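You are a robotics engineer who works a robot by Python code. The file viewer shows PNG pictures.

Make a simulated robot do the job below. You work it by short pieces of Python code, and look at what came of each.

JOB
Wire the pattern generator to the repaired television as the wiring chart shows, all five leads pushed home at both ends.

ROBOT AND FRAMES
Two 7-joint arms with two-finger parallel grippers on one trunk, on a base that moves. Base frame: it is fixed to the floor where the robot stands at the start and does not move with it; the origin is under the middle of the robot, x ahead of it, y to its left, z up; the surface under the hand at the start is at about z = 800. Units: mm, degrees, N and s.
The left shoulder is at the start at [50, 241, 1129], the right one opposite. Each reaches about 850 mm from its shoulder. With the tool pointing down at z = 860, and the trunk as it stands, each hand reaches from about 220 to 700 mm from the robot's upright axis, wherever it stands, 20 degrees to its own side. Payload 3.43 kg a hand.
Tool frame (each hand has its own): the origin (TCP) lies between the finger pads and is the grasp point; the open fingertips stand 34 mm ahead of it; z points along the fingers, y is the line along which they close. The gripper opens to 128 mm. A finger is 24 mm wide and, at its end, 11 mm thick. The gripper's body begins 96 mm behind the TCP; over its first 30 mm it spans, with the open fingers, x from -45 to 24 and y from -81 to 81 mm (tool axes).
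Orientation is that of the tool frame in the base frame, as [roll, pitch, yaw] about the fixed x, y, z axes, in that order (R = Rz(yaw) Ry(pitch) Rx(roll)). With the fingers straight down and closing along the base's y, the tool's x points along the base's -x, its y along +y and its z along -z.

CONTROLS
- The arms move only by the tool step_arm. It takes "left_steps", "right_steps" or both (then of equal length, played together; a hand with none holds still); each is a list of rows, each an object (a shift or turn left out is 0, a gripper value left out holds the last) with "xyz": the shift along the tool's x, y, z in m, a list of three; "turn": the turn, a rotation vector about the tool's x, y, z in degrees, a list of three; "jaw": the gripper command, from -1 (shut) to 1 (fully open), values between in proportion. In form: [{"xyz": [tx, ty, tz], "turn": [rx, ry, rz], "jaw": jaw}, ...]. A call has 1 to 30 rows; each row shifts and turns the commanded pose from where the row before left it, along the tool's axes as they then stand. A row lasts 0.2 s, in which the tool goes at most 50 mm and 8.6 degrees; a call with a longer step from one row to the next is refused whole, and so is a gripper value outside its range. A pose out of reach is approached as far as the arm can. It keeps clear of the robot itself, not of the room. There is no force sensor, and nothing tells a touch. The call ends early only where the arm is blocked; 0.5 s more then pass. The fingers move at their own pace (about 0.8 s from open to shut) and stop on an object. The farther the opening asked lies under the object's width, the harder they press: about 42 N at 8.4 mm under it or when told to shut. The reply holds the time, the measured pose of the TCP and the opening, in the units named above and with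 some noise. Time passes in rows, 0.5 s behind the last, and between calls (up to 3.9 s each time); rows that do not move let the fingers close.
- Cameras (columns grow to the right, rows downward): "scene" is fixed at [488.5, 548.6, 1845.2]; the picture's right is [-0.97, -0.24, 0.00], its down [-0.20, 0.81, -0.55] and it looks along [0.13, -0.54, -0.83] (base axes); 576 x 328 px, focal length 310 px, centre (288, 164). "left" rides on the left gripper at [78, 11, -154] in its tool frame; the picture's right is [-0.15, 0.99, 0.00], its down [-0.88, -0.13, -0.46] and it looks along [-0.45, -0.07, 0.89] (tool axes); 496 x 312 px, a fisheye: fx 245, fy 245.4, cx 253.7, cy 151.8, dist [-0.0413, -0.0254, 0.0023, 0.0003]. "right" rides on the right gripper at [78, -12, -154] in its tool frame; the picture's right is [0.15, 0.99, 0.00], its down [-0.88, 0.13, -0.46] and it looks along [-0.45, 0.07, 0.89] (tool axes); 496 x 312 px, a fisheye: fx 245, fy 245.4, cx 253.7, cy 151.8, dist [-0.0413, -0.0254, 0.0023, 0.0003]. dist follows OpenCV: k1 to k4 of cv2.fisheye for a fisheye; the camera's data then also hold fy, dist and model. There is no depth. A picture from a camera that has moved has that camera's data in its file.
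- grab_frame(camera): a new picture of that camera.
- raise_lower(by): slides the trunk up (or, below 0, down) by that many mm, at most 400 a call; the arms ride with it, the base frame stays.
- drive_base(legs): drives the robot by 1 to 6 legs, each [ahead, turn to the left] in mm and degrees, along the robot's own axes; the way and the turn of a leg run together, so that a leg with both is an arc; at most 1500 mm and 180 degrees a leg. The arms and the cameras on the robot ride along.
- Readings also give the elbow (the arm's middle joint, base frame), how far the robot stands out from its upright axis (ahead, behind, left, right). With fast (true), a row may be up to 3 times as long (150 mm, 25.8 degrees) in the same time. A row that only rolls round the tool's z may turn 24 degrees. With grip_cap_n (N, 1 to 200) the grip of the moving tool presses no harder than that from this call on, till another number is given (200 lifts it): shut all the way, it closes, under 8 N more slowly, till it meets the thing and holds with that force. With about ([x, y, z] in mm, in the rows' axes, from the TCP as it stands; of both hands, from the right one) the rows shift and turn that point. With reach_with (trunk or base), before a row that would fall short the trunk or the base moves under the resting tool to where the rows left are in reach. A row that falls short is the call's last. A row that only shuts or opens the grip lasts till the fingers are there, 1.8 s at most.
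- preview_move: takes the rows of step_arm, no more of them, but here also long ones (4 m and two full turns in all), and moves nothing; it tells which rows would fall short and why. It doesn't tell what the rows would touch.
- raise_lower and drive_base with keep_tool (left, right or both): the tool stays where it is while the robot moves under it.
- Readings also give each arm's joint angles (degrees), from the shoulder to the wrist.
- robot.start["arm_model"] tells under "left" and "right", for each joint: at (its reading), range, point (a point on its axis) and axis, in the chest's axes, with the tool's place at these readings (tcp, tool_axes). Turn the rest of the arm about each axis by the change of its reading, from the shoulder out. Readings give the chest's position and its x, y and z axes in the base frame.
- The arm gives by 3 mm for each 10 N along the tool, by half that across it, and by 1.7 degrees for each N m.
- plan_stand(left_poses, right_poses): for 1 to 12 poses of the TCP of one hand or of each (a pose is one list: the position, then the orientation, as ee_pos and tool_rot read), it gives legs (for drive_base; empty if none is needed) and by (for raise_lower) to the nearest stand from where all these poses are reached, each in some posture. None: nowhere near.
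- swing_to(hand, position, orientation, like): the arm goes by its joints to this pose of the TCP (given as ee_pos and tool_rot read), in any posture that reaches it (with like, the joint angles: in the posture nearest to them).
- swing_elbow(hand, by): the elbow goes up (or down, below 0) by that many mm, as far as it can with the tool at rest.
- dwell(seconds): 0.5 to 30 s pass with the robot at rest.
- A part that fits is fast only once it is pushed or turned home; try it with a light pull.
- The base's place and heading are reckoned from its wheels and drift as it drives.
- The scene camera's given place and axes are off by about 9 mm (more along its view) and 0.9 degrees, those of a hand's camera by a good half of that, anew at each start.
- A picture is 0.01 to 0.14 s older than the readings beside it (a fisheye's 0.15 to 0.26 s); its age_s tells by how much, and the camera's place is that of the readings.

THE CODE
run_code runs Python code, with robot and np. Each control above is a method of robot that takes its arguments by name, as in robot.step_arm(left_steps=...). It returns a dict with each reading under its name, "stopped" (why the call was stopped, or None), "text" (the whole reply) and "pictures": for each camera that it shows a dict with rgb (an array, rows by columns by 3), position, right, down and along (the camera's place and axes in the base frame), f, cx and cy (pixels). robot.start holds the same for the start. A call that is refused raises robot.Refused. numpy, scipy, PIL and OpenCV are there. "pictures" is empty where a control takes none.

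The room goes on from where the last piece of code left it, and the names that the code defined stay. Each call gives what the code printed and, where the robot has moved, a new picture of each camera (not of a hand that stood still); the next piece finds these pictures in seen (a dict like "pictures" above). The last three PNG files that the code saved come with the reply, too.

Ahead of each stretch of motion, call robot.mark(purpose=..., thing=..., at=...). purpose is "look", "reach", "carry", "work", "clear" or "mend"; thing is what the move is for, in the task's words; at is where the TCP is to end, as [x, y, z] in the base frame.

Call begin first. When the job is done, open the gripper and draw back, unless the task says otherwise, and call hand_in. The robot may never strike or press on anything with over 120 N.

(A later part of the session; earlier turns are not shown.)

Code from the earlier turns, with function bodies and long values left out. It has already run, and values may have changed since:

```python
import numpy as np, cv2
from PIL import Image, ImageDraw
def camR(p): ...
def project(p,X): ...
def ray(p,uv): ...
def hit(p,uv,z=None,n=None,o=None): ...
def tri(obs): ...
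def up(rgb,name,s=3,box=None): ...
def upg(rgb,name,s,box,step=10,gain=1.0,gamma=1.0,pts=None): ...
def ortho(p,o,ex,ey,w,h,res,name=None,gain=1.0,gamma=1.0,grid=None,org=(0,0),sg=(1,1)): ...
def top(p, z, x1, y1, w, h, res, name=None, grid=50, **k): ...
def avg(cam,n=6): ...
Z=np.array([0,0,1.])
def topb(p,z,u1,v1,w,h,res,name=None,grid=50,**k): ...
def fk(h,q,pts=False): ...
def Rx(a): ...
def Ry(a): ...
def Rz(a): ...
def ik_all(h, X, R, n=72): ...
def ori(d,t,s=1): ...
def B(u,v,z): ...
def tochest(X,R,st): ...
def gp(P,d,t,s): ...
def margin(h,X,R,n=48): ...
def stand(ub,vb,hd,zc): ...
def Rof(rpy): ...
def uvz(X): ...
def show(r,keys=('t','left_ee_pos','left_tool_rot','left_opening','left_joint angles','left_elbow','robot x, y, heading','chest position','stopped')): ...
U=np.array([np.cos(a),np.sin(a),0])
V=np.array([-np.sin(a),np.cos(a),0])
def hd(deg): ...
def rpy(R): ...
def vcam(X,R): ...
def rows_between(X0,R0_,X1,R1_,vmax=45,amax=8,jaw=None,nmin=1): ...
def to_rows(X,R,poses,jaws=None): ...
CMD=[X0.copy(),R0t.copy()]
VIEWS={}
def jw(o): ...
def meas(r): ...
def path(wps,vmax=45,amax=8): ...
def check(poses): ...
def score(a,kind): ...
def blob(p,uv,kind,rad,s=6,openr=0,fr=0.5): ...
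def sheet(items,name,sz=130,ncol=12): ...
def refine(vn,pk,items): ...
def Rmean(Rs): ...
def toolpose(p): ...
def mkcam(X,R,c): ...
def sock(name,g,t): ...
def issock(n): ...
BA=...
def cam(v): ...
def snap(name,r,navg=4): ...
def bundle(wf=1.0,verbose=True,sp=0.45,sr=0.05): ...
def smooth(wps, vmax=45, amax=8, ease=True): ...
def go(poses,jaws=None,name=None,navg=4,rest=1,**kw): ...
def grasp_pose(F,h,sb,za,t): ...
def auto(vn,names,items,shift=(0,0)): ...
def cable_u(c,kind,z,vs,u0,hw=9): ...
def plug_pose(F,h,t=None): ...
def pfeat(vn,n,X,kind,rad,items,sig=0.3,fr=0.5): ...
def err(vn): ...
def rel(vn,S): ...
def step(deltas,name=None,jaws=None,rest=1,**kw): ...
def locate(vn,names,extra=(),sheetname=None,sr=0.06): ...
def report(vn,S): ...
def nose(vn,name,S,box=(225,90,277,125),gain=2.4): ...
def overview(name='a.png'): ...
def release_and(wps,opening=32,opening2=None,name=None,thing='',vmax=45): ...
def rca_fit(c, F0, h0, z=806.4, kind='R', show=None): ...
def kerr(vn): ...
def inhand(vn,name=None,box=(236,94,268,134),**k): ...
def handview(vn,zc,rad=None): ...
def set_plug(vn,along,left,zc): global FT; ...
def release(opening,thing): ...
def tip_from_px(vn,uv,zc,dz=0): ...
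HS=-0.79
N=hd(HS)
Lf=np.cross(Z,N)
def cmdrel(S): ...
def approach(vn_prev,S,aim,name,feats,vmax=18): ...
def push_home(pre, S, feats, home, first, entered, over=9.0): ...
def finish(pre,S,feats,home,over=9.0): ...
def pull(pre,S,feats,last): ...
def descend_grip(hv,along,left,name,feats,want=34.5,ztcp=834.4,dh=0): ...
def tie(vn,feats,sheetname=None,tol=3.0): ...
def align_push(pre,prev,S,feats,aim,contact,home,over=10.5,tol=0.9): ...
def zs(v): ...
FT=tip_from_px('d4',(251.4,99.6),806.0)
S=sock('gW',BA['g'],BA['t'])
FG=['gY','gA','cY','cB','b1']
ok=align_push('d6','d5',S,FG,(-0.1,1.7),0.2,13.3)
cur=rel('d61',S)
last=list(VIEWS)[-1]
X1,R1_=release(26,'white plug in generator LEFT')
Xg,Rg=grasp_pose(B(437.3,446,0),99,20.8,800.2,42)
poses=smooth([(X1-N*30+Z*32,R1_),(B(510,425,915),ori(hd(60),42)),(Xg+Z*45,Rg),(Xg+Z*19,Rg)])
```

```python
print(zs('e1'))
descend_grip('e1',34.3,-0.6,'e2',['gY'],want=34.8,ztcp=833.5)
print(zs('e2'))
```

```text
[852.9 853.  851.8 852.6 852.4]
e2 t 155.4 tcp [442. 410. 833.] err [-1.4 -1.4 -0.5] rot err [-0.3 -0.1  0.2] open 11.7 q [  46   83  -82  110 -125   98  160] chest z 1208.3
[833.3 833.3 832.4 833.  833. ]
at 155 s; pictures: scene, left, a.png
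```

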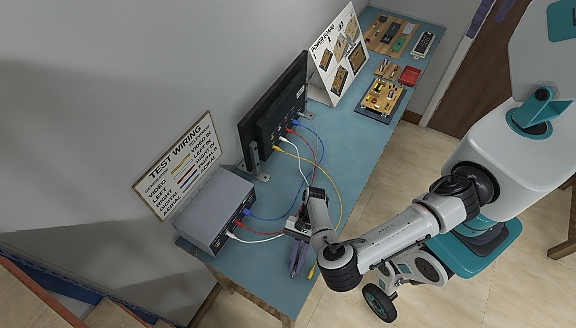

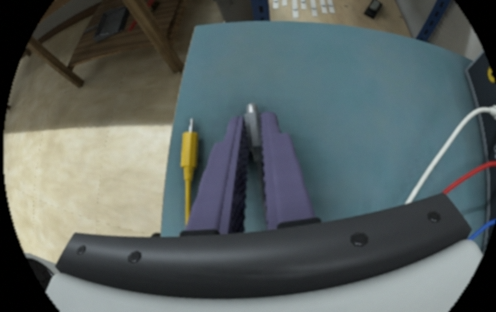

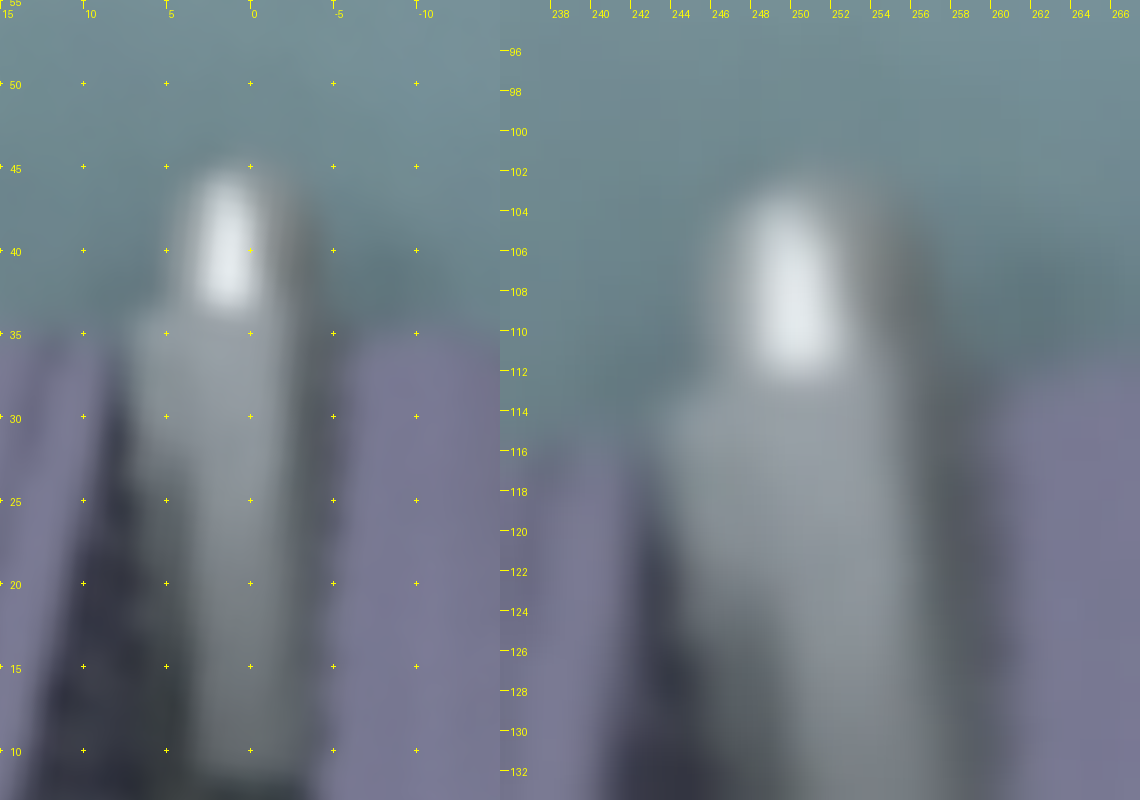

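```python
Pw=set_plug('e2',43.6,0.3,806.5)
S=sock('gA',BA['g'],BA['t']); print(uvz(S))
overview('b.png')
aim=Lf*(-0.1)+Z*1.3
wps=[plug_pose(Pw+Z*55,92),plug_pose(B(545,400,890),45),plug_pose(S-N*75+Z*22,HS+4),plug_pose(S-N*35+aim+Z*2,HS),plug_pose(S-N*6+aim,HS)]
poses=smooth(wps,vmax=40); print(len(poses)); check(poses)
for X,R in poses: print(uvz(X),uvz(X+R@FT))
```

```text
tip [434.7 453.  806.5] in tool [14.93 -0.34 48.78]
[691.2 299.7 852.7]
17
[441.9 410.9 845.5] [435.9 454.3 819.3]
[439.5 409.2 874.7] [436.8 452.9 848.5]
[445.7 404.6 891. ] [448.1 448.2 864.7]
[458.1 398.1 895.7] [466.2 441.1 869.4]
[470.6 391.6 900.2] [484.3 433.1 874. ]
[483.1 385.1 904.8] [502.1 424.5 878.6]
[495.6 378.6 909.4] [519.6 415.2 883.1]
[508.  371.9 913.7] [536.6 405.  887.5]
[519.4 362.3 914.6] [552.1 391.4 888.4]
[529.9 349.8 912.2] [566.1 374.4 885.9]
[540.3 337.2 909.4] [579.4 356.9 883.2]
[550.7 324.5 906.7] [592.  338.9 880.4]
[561.1 311.8 903.9] [604.  320.8 877.7]
[575.1 301.6 899.2] [618.6 305.4 873. ]
[601.2 299.5 888.5] [644.9 300.2 862.2]
[630.2 300.  881.2] [674.  299.8 854.9]
[641.5 299.9 880.3] [685.2 299.7 854. ]
at 155 s; pictures: scene, b.png
```

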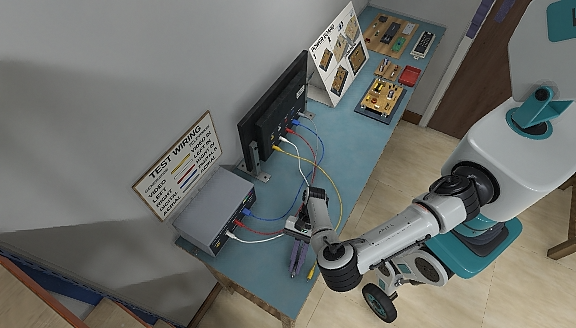

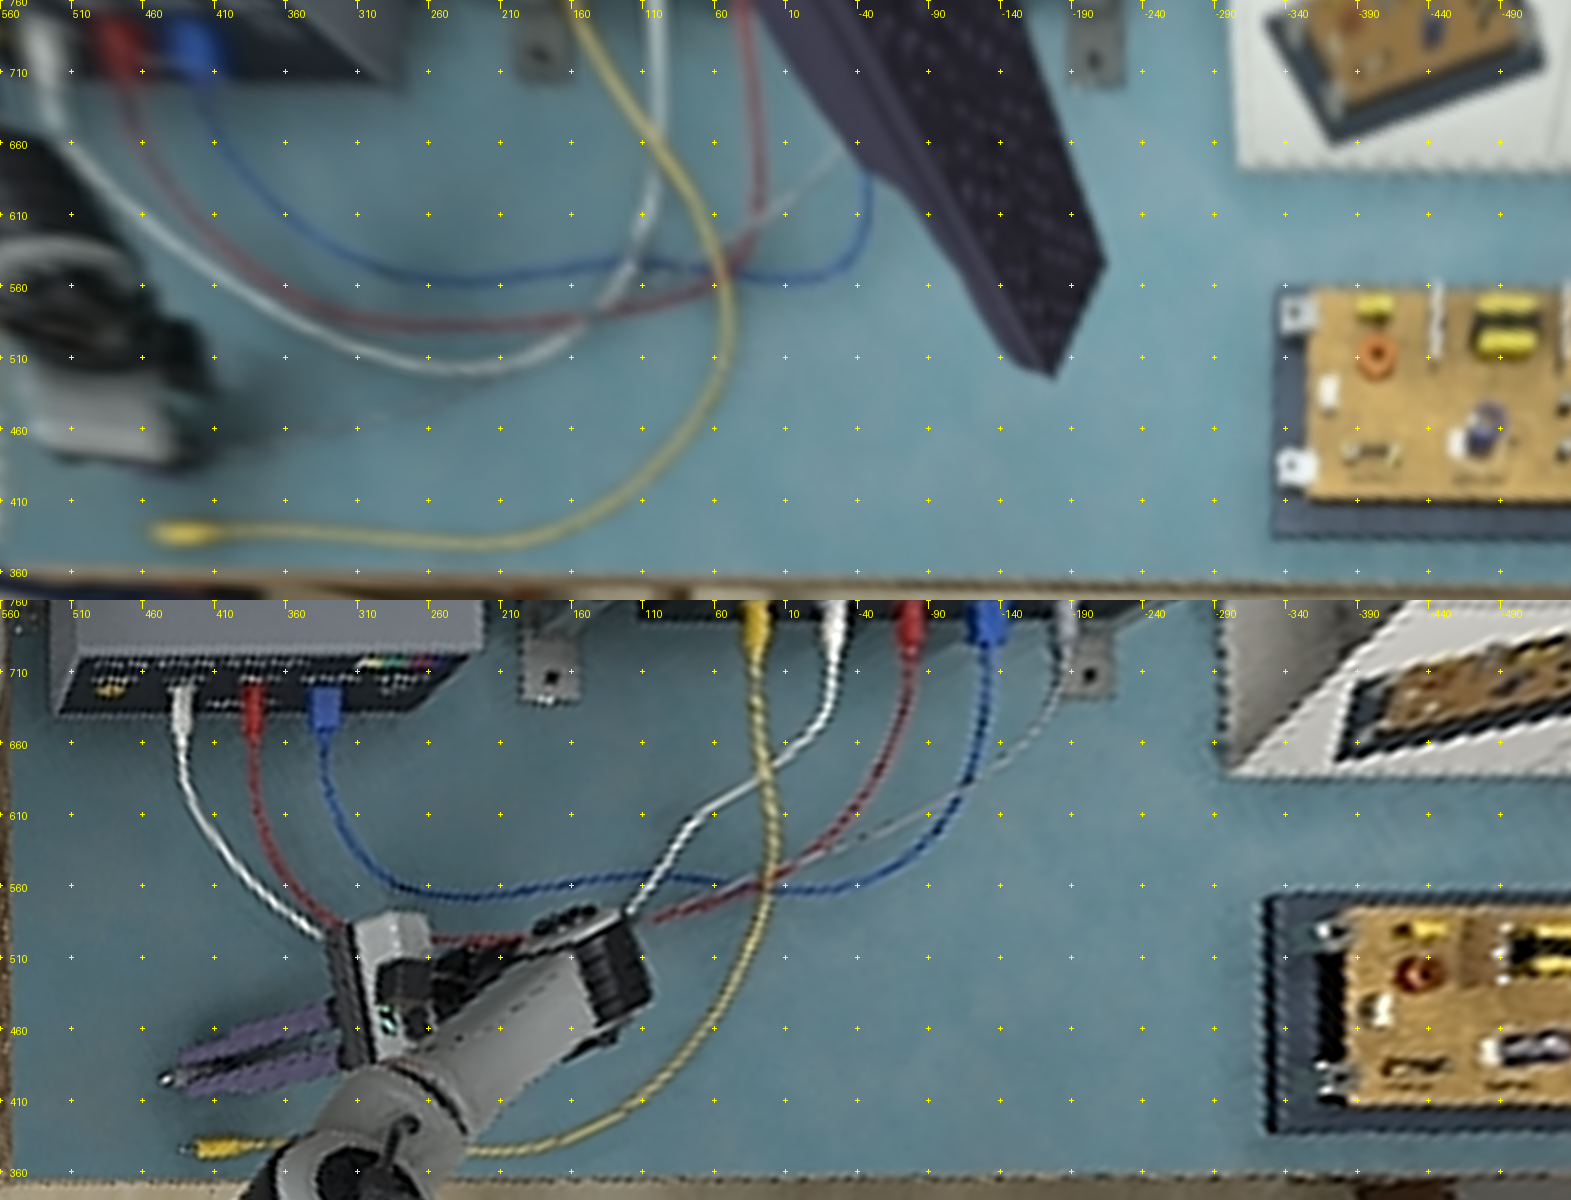

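```python
robot.mark(purpose='carry',thing='grey lead, generator end, to the generator AERIAL socket',at=poses[-1][0].round().tolist())
go(poses,None,'e3',rest=2)
FG=['gY','cY','cB','b1','s1l','tYu']
tie('e3',FG+['gA'],'b.png'); report('e3',S)
Image.fromarray(np.hstack([inhand('e2',box=(234,90,272,146),gain=1.2),inhand('e3',box=(234,90,272,146),gain=1.6,pts=[project(cam('e3'),S)])])).save('a.png')
```

```text
e3 t 159.3 tcp [639.1 299.3 879. ] err [-2.4 -0.7 -1.3] rot err [-0.1  0.  -0. ] open 11.7 q [  46   92  -77  110 -149   39   78] chest z 1206.8
 visual-kin [-0.4  0.4  0.3] [ 0.01  0.01 -0.01] px rms 0.09
 face rel socket [-8.83 -0.51  0.32] commanded [-6.  -0.1  1.3]
at 159 s; pictures: scene, left, b.png, a.png
```

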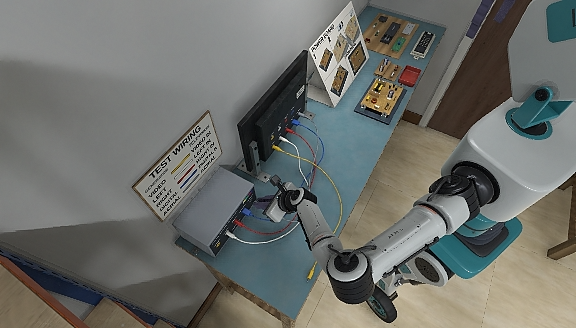

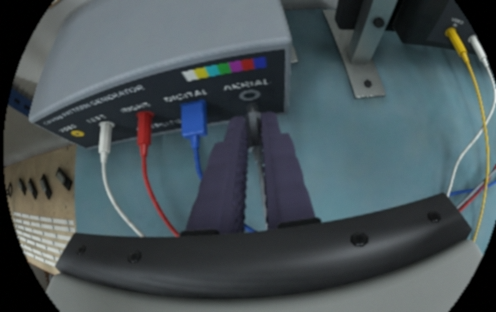

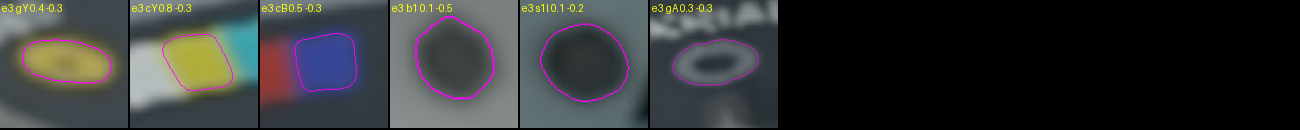

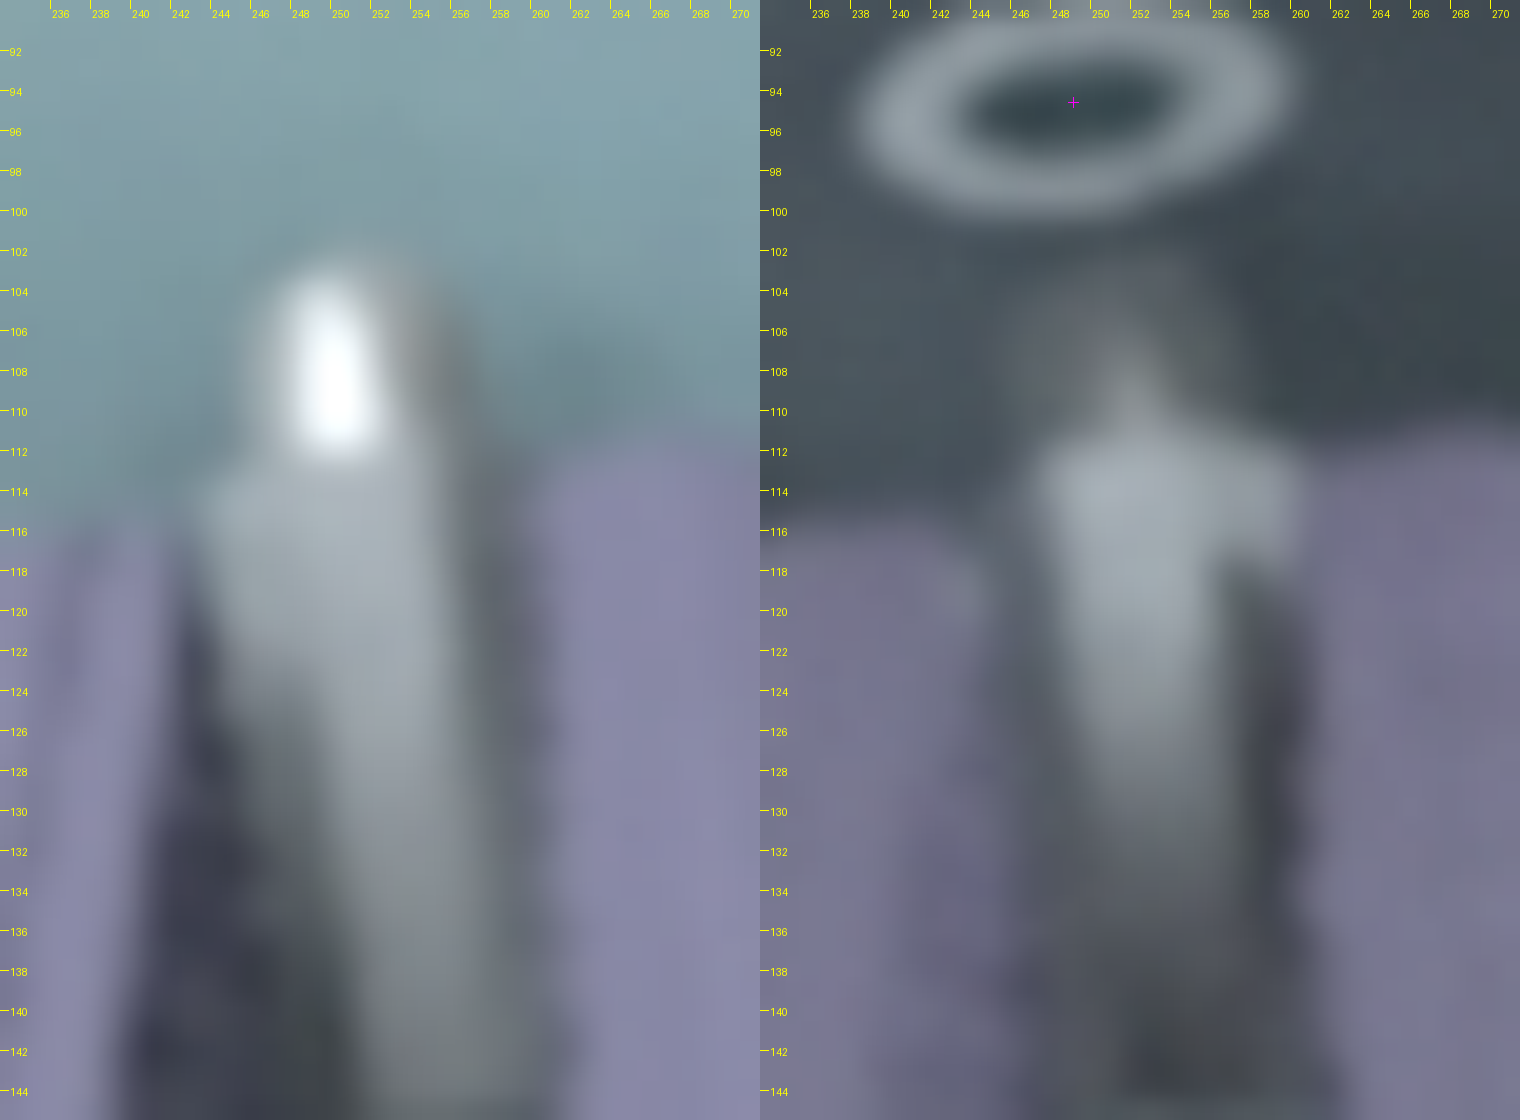

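```python
robot.mark(purpose='work',thing='grey plug into the generator AERIAL socket',at=(CMD[0]+N*18).round().tolist())
ok=align_push('e4','e3',S,FG,(0.0,1.3),0.0,9.0); print(ok)
```

```text
e40 t 160.4 tcp [646.8 300.3 880.9] err [-1.5 -0.1 -0.3] rot err [-0.2  0.  -0. ] open 11.7 q [  46   91  -76  109 -147   39   76] chest z 1206.8
 visual-kin [ 0.  -0.1  0.4] [0.04 0.   0.01] px rms 0.1
 face rel socket [-0.71  0.08  2.41] commanded [0.83 0.41 2.28]
e4a t 161.7 tcp [649.5 300.6 882. ] err [-5.   0.4  1.7] rot err [-0.1  0.1 -0. ] open 11.7 q [  46   91  -76  108 -146   39   75] chest z 1208.7
 visual-kin [-0.1 -0.5 -0.7] [ 0.01 -0.01  0.01] px rms 0.09
 face rel socket [1.88 0.1  2.31] commanded [7.04 0.35 1.4 ]
e4b t 163.0 tcp [656.9 300.2 881.3] err [-7.6  0.1  0.9] rot err [-0.1  0.4  0.1] open 11.7 q [  47   90  -75  106 -144   39   73] chest z 1207.6
 visual-kin [-0.7 -0.3  0.2] [ 0.02 -0.   -0.01] px rms 0.08
 face rel socket [8.52 0.16 2.16] commanded [17.    0.35  1.4 ]
e4c t 163.9 tcp [656.6 300.3 880.9] err [-10.9   0.3   0.6] rot err [-0.   0.8  0.1] open 11.7 q [  47   89  -75  106 -143   39   72] chest z 1207.4
 visual-kin [-0.2 -0.3  0.6] [ 0.02 -0.   -0.  ] px rms 0.08
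 face rel socket [8.58 0.26 1.98] commanded [20.    0.35  1.4 ]
e4d t 165.0 tcp [655.2 301.  881.2] err [1.5 0.8 0.9] rot err [-0.1 -0.5 -0. ] open 11.7 q [  46   90  -75  107 -147   39   76] chest z 1207.2
 visual-kin [ 0.5 -0.9 -0.4] [ 0.01  0.02 -0.  ] px rms 0.11
 face rel socket [8.44 0.27 2.2 ] commanded [6.28 0.35 1.4 ]
True
at 165 s; pictures: scene, left, a.png
```

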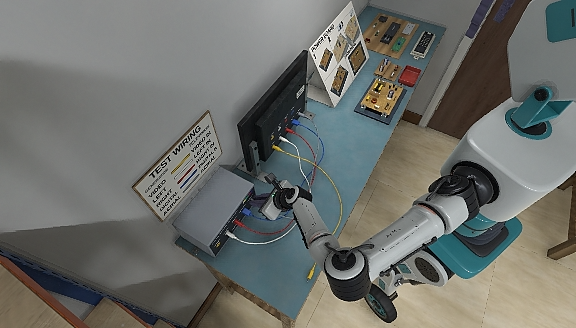

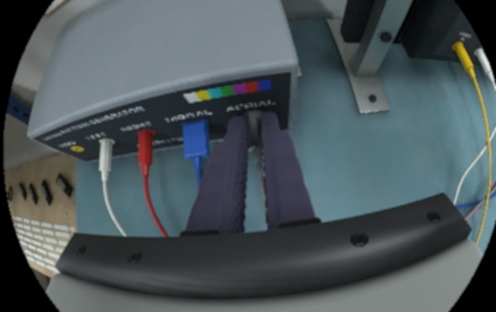

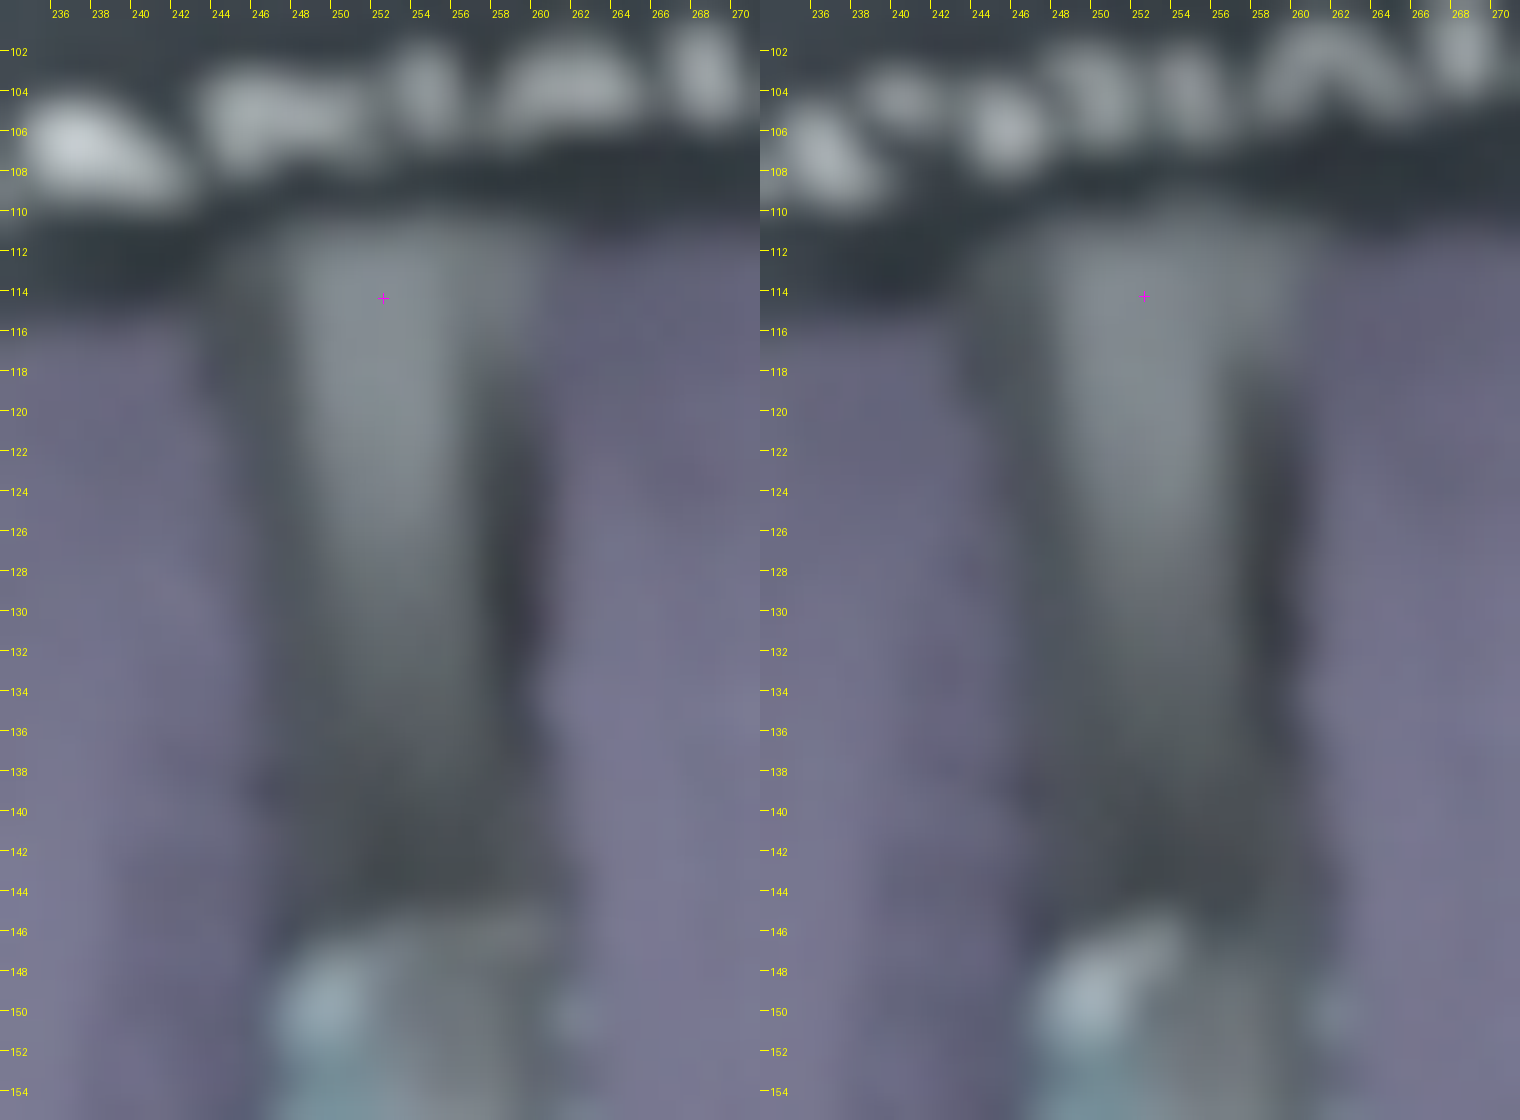

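```python
print(list(VIEWS.keys()))
print([ (v,VIEWS[v].get('opening')) for v in list(VIEWS)[-3:]], VIEWS['e4c'].keys())
overview('b.png')
```

```text
['v1', 'v2', 'v3', 'L1', 'v4', 'v5', 'v6', 'v7', 'v8', 'v9', 'v10', 'v11', 'v12', 'v13', 'v14', 'v15', 'w1', 'w2', 'w3', 'w4', 'w5', 'w6', 'w7', 'w8', 'x1', 'x2', 'x3', 'x4', 'x5', 'x6', 'x7a', 'x7b', 'x7c', 'x7e', 'x7d', 'y1', 'y2', 'y3', 'y4', 'y5a', 'y5b', 'y5c', 'y5d', 'a1', 'a2', 'a3', 'a40', 'a4a', 'a4b', 'a4c', 'a4d', 'b1v', 'b2v', 'b3', 'b40', 'b4a', 'b4b', 'b4c', 'b4d', 'c1', 'c2', 'c3', 'c40', 'c4a', 'c4b', 'c4c', 'c4d', 'd1', 'd2', 'd3', 'd4', 'd5', 'd60', 'd61', 'd7a', 'd7b', 'd7c', 'd7d', 'e1', 'e2', 'e3', 'e40', 'e4a', 'e4b', 'e4c', 'e4d']
[('e4b', None), ('e4c', None), ('e4d', None)] dict_keys(['position', 'right', 'down', 'along', 'f', 'cx', 'cy', 'fy', 'dist', 'model', 'age_s', 'rgb', 'cmd', 'meas', 'open', 'q', 'chest', 'tool', 'tool2'])
at 165 s; pictures: b.png
```

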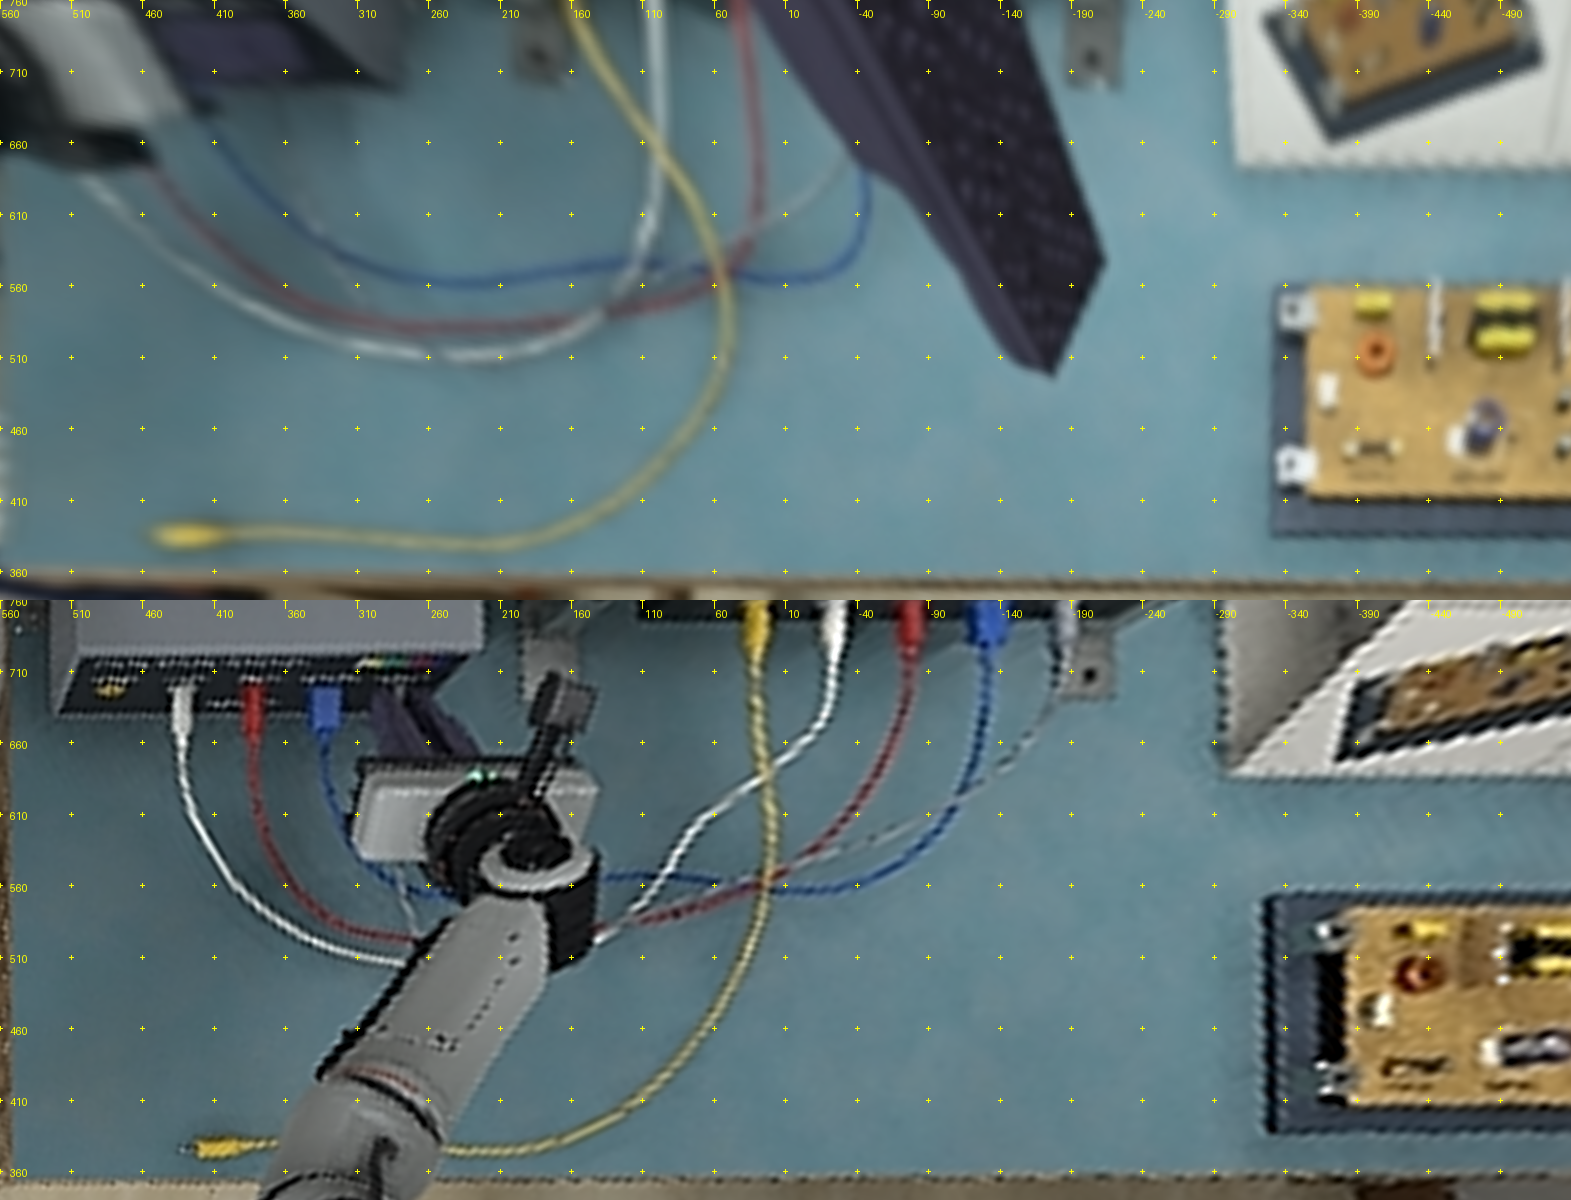

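```python
for v in ['y1','y2','y5c','a2','a4c','b2v','b4c','c2','c4c']: print(v,VIEWS[v]['open'],uvz(VIEWS[v]['tool'][0]))
Sa=sock('tAl',BA['g'],BA['t']) if issock('tAl') else None
print(Sa)
for vn in ['e1','e2']:
    c=cam(vn); print(vn,[project(c,B(384.5,v,806)).round(1) for v in(400,430,443)])
```

```text
y1 33.7 [ 559.5 -201.4  852.7]
y2 18.7 [ 561.5 -200.8  834.2]
y5c 18.7 [691.2 -69.6 923.4]
a2 10.5 [ 452.9 -207.5  833.1]
a4c 10.5 [693.6  30.  921.9]
b2v 10.8 [ 418.2 -227.3  834.6]
b4c 10.8 [695.1  80.3 923.7]
c2 11.7 [ 435.  -135.5  834.4]
c4c 11.7 [ 690.1 -119.   922.3]
[ 658.42308745 -326.57859305  893.30199692]
e1 [array([194. , 174.3]), array([197.5, 140.8]), array([199.2, 127. ])]
e2 [array([184.5, 167.1]), array([188.7, 130.9]), array([190.7, 116.2])]
at 165 s; pictures: none, as the robot has not moved
```

```python
ims=[]
for vn in ['e1','e2']:
    ims.append(np.array(ortho(cam(vn),B(405,460,805),-U,-V,40,100,0.1,None,gamma=0.7,grid=5,org=(405,460),sg=(-1,-1))))
Image.fromarray(np.hstack(ims)).save('b.png')
Image.fromarray(np.hstack([inhand('c2',box=(240,98,266,152),gain=1.2),inhand('c4c',box=(240,98,266,152),gain=1.6),inhand('e4c',box=(240,98,266,152),gain=1.6)])).save('a.png')
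print(SOCK if 'SOCK' in globals() else None)
```

```text
None
at 165 s; pictures: b.png, a.png
```

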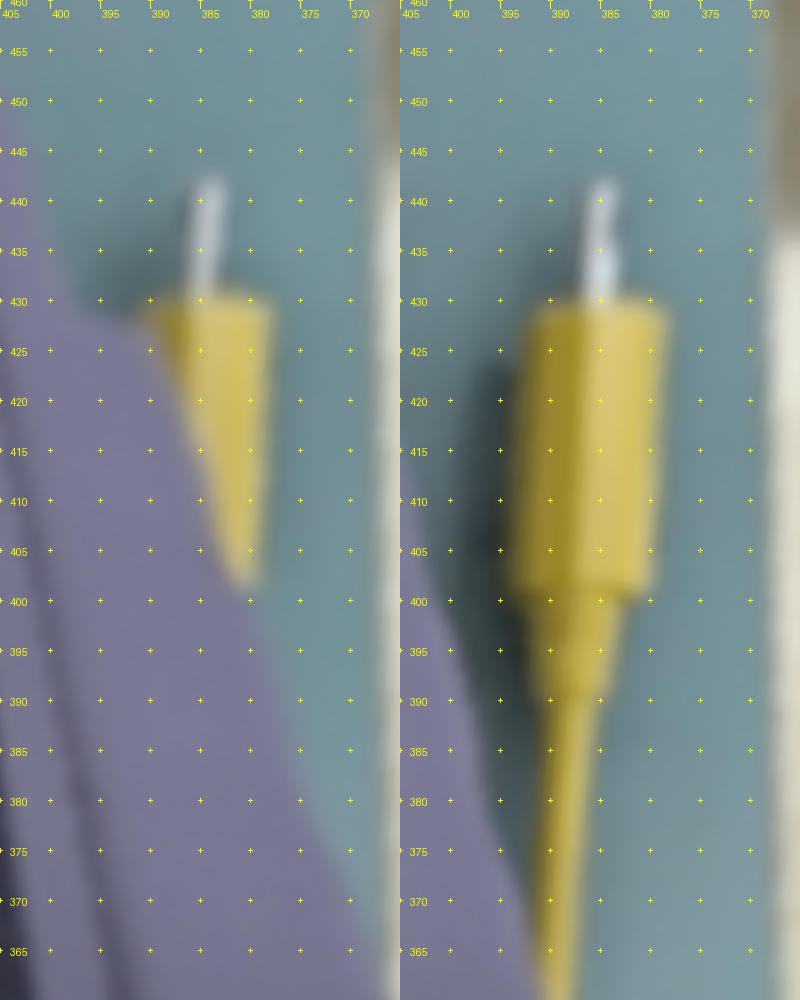

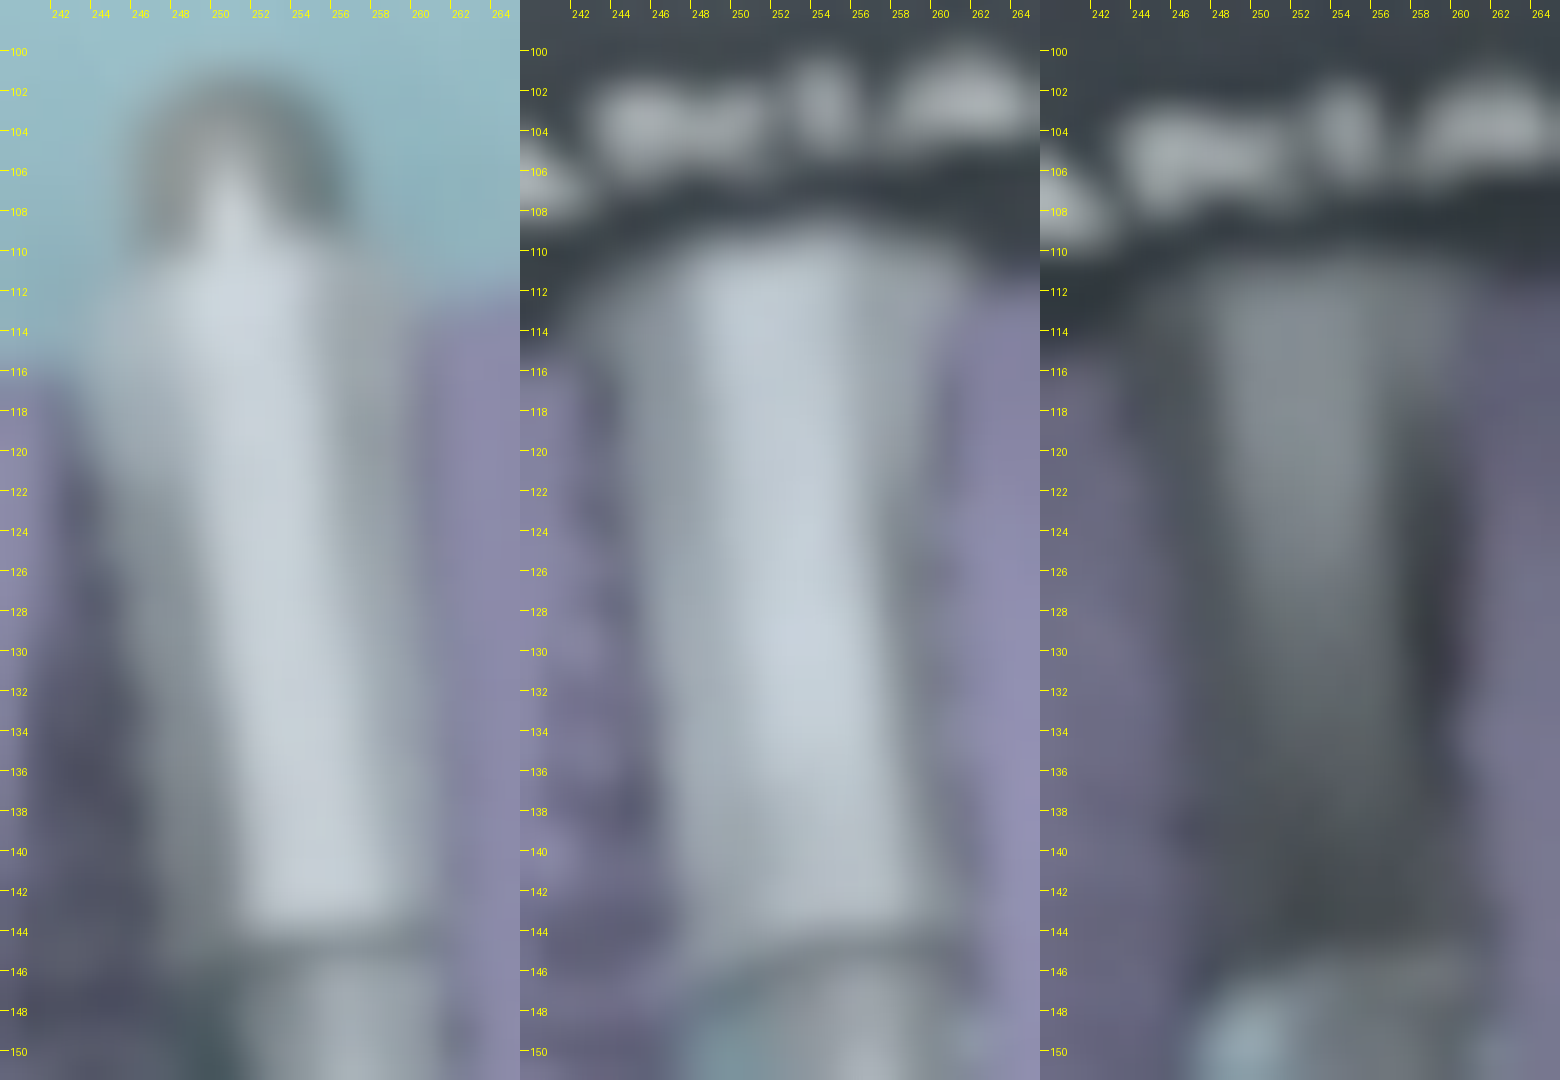

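```python
Xg,Rg=grasp_pose(B(385.2,429.3,0),93.5,20.8,800.2,42); print(uvz(Xg))
X1=CMD[0]+N*2; R1_=CMD[1]
wps=[(X1-N*30+Z*32,R1_),(B(510,350,918),ori(hd(45),42)),(Xg+Z*45,Rg),(Xg+Z*19,Rg)]
check(smooth(wps,vmax=40))
X1,R1_=release(26,'grey plug at the generator')
robot.mark(purpose='reach',thing='yellow lead, generator-end plug',at=Xg.round().tolist())
poses=smooth(wps,vmax=40); print(len(poses))
go(poses,None,'f1',rest=2)
tie('f1',['gY']); print(zs('f1'))
handview('f1',805)[0].save('a.png')
```

```text
[387.3 394.7 833.5]
None t 165.7 tcp [654.  300.6 880.4] err [-1.8  0.5  0.1] rot err [ 0.   0.1 -0. ] open 25.5 q [  46   90  -75  107 -146   39   74] chest z 1206.9
16
f1 t 169.4 tcp [385.3 394.1 851.6] err [-2.  -0.6 -0.9] rot err [-0.   0.  -0.1] open 25.5 q [  39   88  -80  127 -129  100  166] chest z 1207.0
[851.4 851.6 851.7 851.6 851.6]
at 169 s; pictures: scene, left, a.png
```

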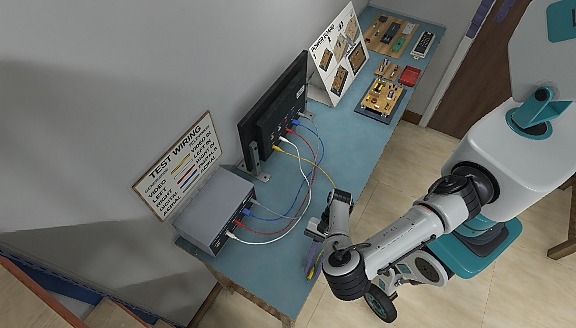

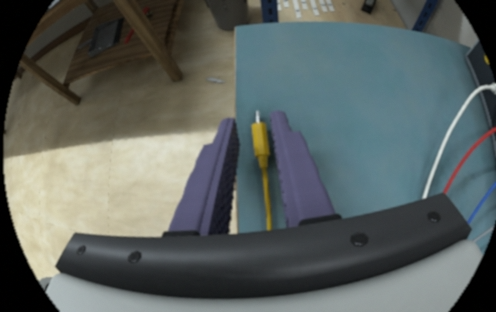

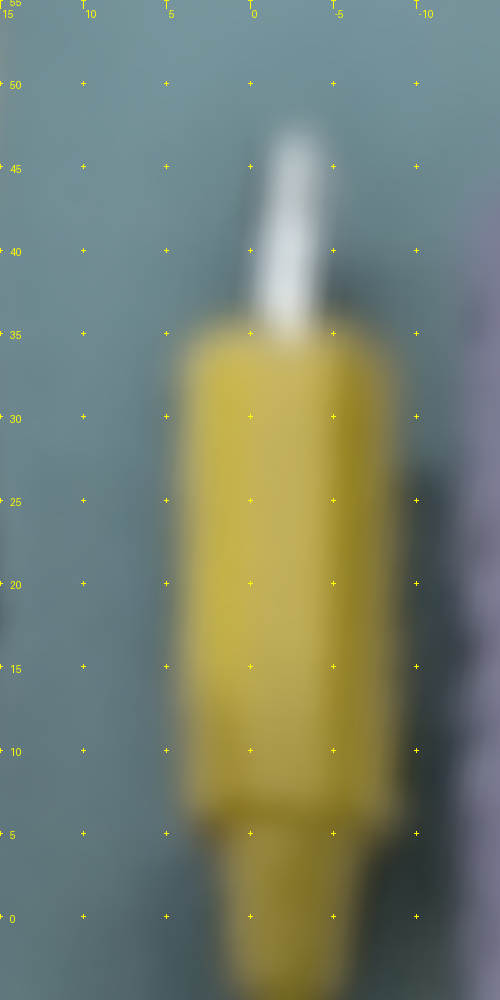

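```python
descend_grip('f1',34.3,-2.3,'f2',None,want=34.7,ztcp=833.6)
print(zs('f2'))
Image.fromarray(np.hstack([inhand('f2',box=(238,92,266,140),gain=1.1),inhand('b2v',box=(238,92,266,140),gain=1.1)])).save('b.png')
```

```text
f2 t 171.4 tcp [387.8 394.7 833.3] err [-1.8  0.2 -1.2] rot err [-0.  -0.  -0.2] open 10.8 q [  38   86  -81  124 -130   98  167] chest z 1207.0
[833.2 833.7 832.9 833.3 833.3]
at 171 s; pictures: scene, left, a.png, b.png
```

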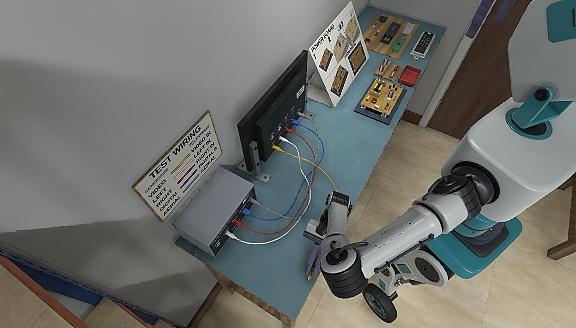

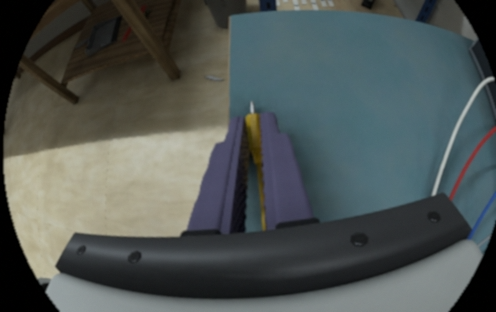

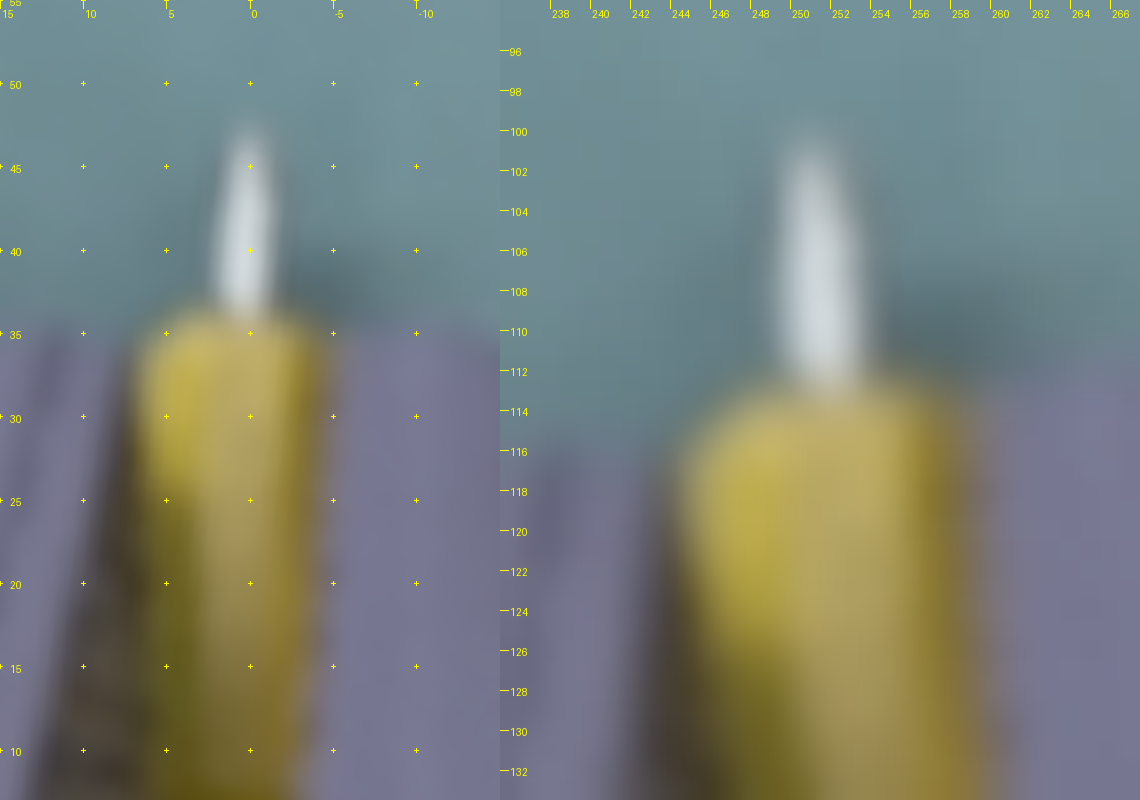

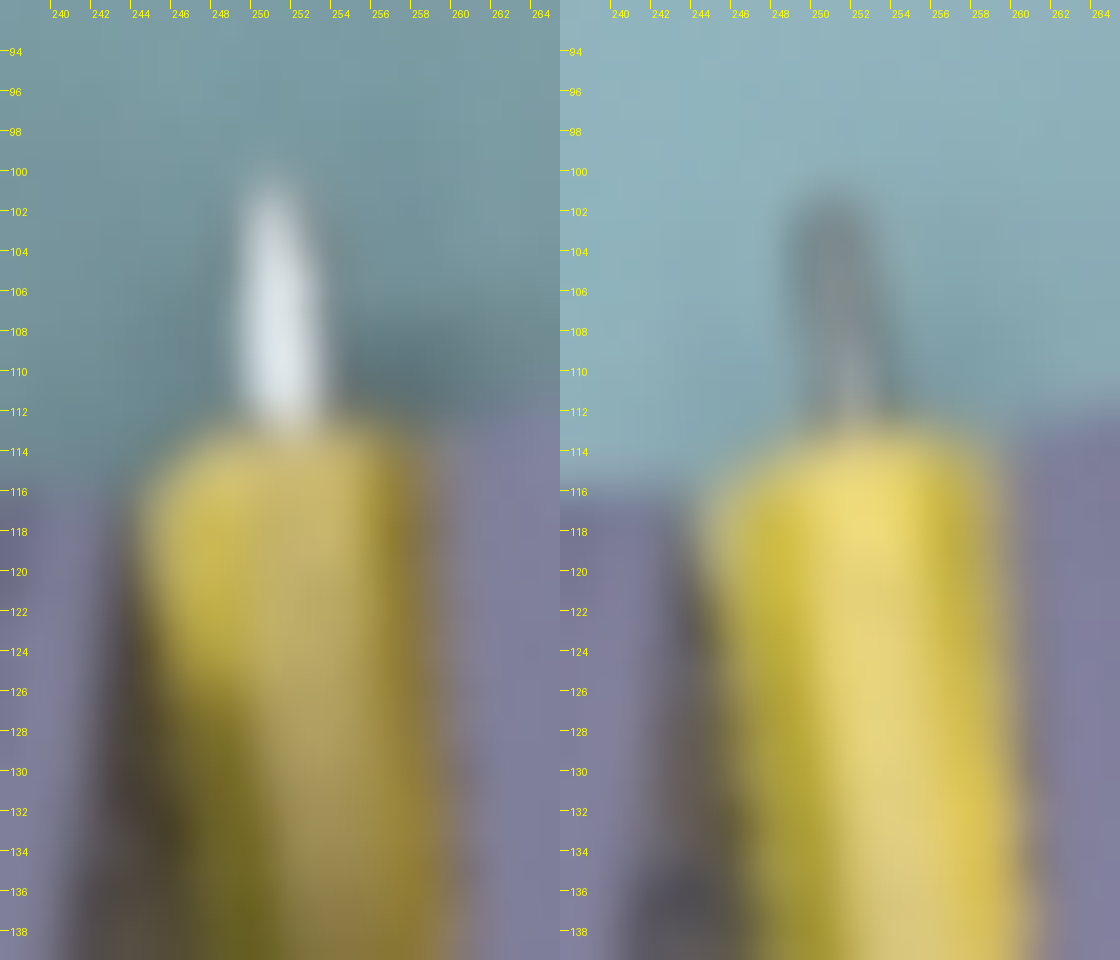

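```python
FT=tip_from_px('f2',(251.0,100.6),806.0); print(FT)
Xt,Rt=VIEWS['f2']['tool']; Pw=Xt+Rt@FT; print(uvz(Pw))
S=sock('gY',BA['g'],BA['t']); print(uvz(S))
for v in ['e3','x6','x7c','d4','d5','d60','d61','d7a','d7c','w5','v15']: print(v,uvz(VIEWS[v]['tool'][0]),np.round(VIEWS[v]['q']).astype(int),np.round(VIEWS[v]['chest']))
aim=Lf*(-0.1)+Z*1.7
wps=[plug_pose(Pw+Z*50,86),plug_pose(B(530,475,878),35),plug_pose(S-N*65+Z*8,HS),plug_pose(S-N*35+aim,HS),plug_pose(S-N*6+aim,HS)]
poses=smooth(wps,vmax=40); print(len(poses))
r=robot.preview_move(left_steps=to_rows(CMD[0],CMD[1],poses,[None]*len(poses))); print(r['text'])
print([(j['range']) for j in robot.start['arm_model']['left']['joints']] if 'joints' in robot.start['arm_model']['left'] else robot.start['arm_model']['left'])
```

```text
[16.79932329 -0.02147437 51.81325107]
[385.1 441.7 806. ]
[693.9 492.3 852.7]
e3 [639.1 299.3 879. ] [  46   92  -77  110 -149   39   78] [  -0.   -1. 1207.]
x6 [675.7 -17.5 923.1] [  76   41  -90   95 -144   76   88] [   0.    0. 1208.]
x7c [692.8 -18.9 923.5] [  76   40  -90   90 -142   74   85] [  -2.   -0. 1207.]
d4 [415.9 394.5 832.9] [  52   84  -93  119 -130   97  163] [  -0.   -0. 1212.]
d5 [638.3 443.6 882.2] [  32  103  -74   95 -133   12   64] [   0.    1. 1209.]
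d60 [643.7 447.4 881.9] [  29  102  -71   93 -129   11   60] [   0.    1. 1209.]
d61 [644.  444.9 881.4] [  29  102  -71   94 -130   12   60] [   0.    1. 1209.]
d7a [649.2 444.8 881.3] [  27  102  -69   92 -126   11   56] [   1.    0. 1209.]
d7c [659.4 444.4 881.3] [  23  100  -64   90 -116   13   47] [  -2.   -0. 1208.]
w5 [648.4 396.1 882.9] [  80  100 -109  100 -132   27   54] [  -0.   -0. 1205.]
v15 [654.9 348.3 883.4] [  89   95 -118  103 -142   33   66] [   0.    0. 1211.]
16
every row is in reach
{'at': [135.96, 23.78, -77.09, 91.01, -42.64, 115.16, -96.39], 'range': [[-66.0, 170.0], [-23.0, 147.0], [-147.0, 147.0], [2.0, 144.0], [-164.0, 164.0], [-115.0, 115.0], [-172.0, 172.0]], 'point': [[50.0, 176.8, 0.0], [50.0, 241.2, 0.0], [109.2, 278.7, 61.2], [249.5, 348.3, 212.7], [272.0, 269.8, 266.9], [292.7, 86.4, 353.8], [292.7, 86.3, 298.8]], 'axis': [[0.0, -1.0, 0.0], [-0.7188, 0.0, 0.6952], [-0.6362, -0.4033, -0.6578], [0.7633, -0.2044, -0.6129], [-0.1014, 0.899, -0.4261], [0.9937, 0.1121, -0.0001], [0.0, 0.001, 1.0]], 'slides': [False, False, False, False, False, False, False], 'tcp': [292.7, 86.1, 117.8], 'tool_axes': [[-1.0, -0.0008, 0.0], [-0.0008, 1.0, -0.001], [0.0, -0.001, -1.0]]}
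at 171 s; pictures: scene
```

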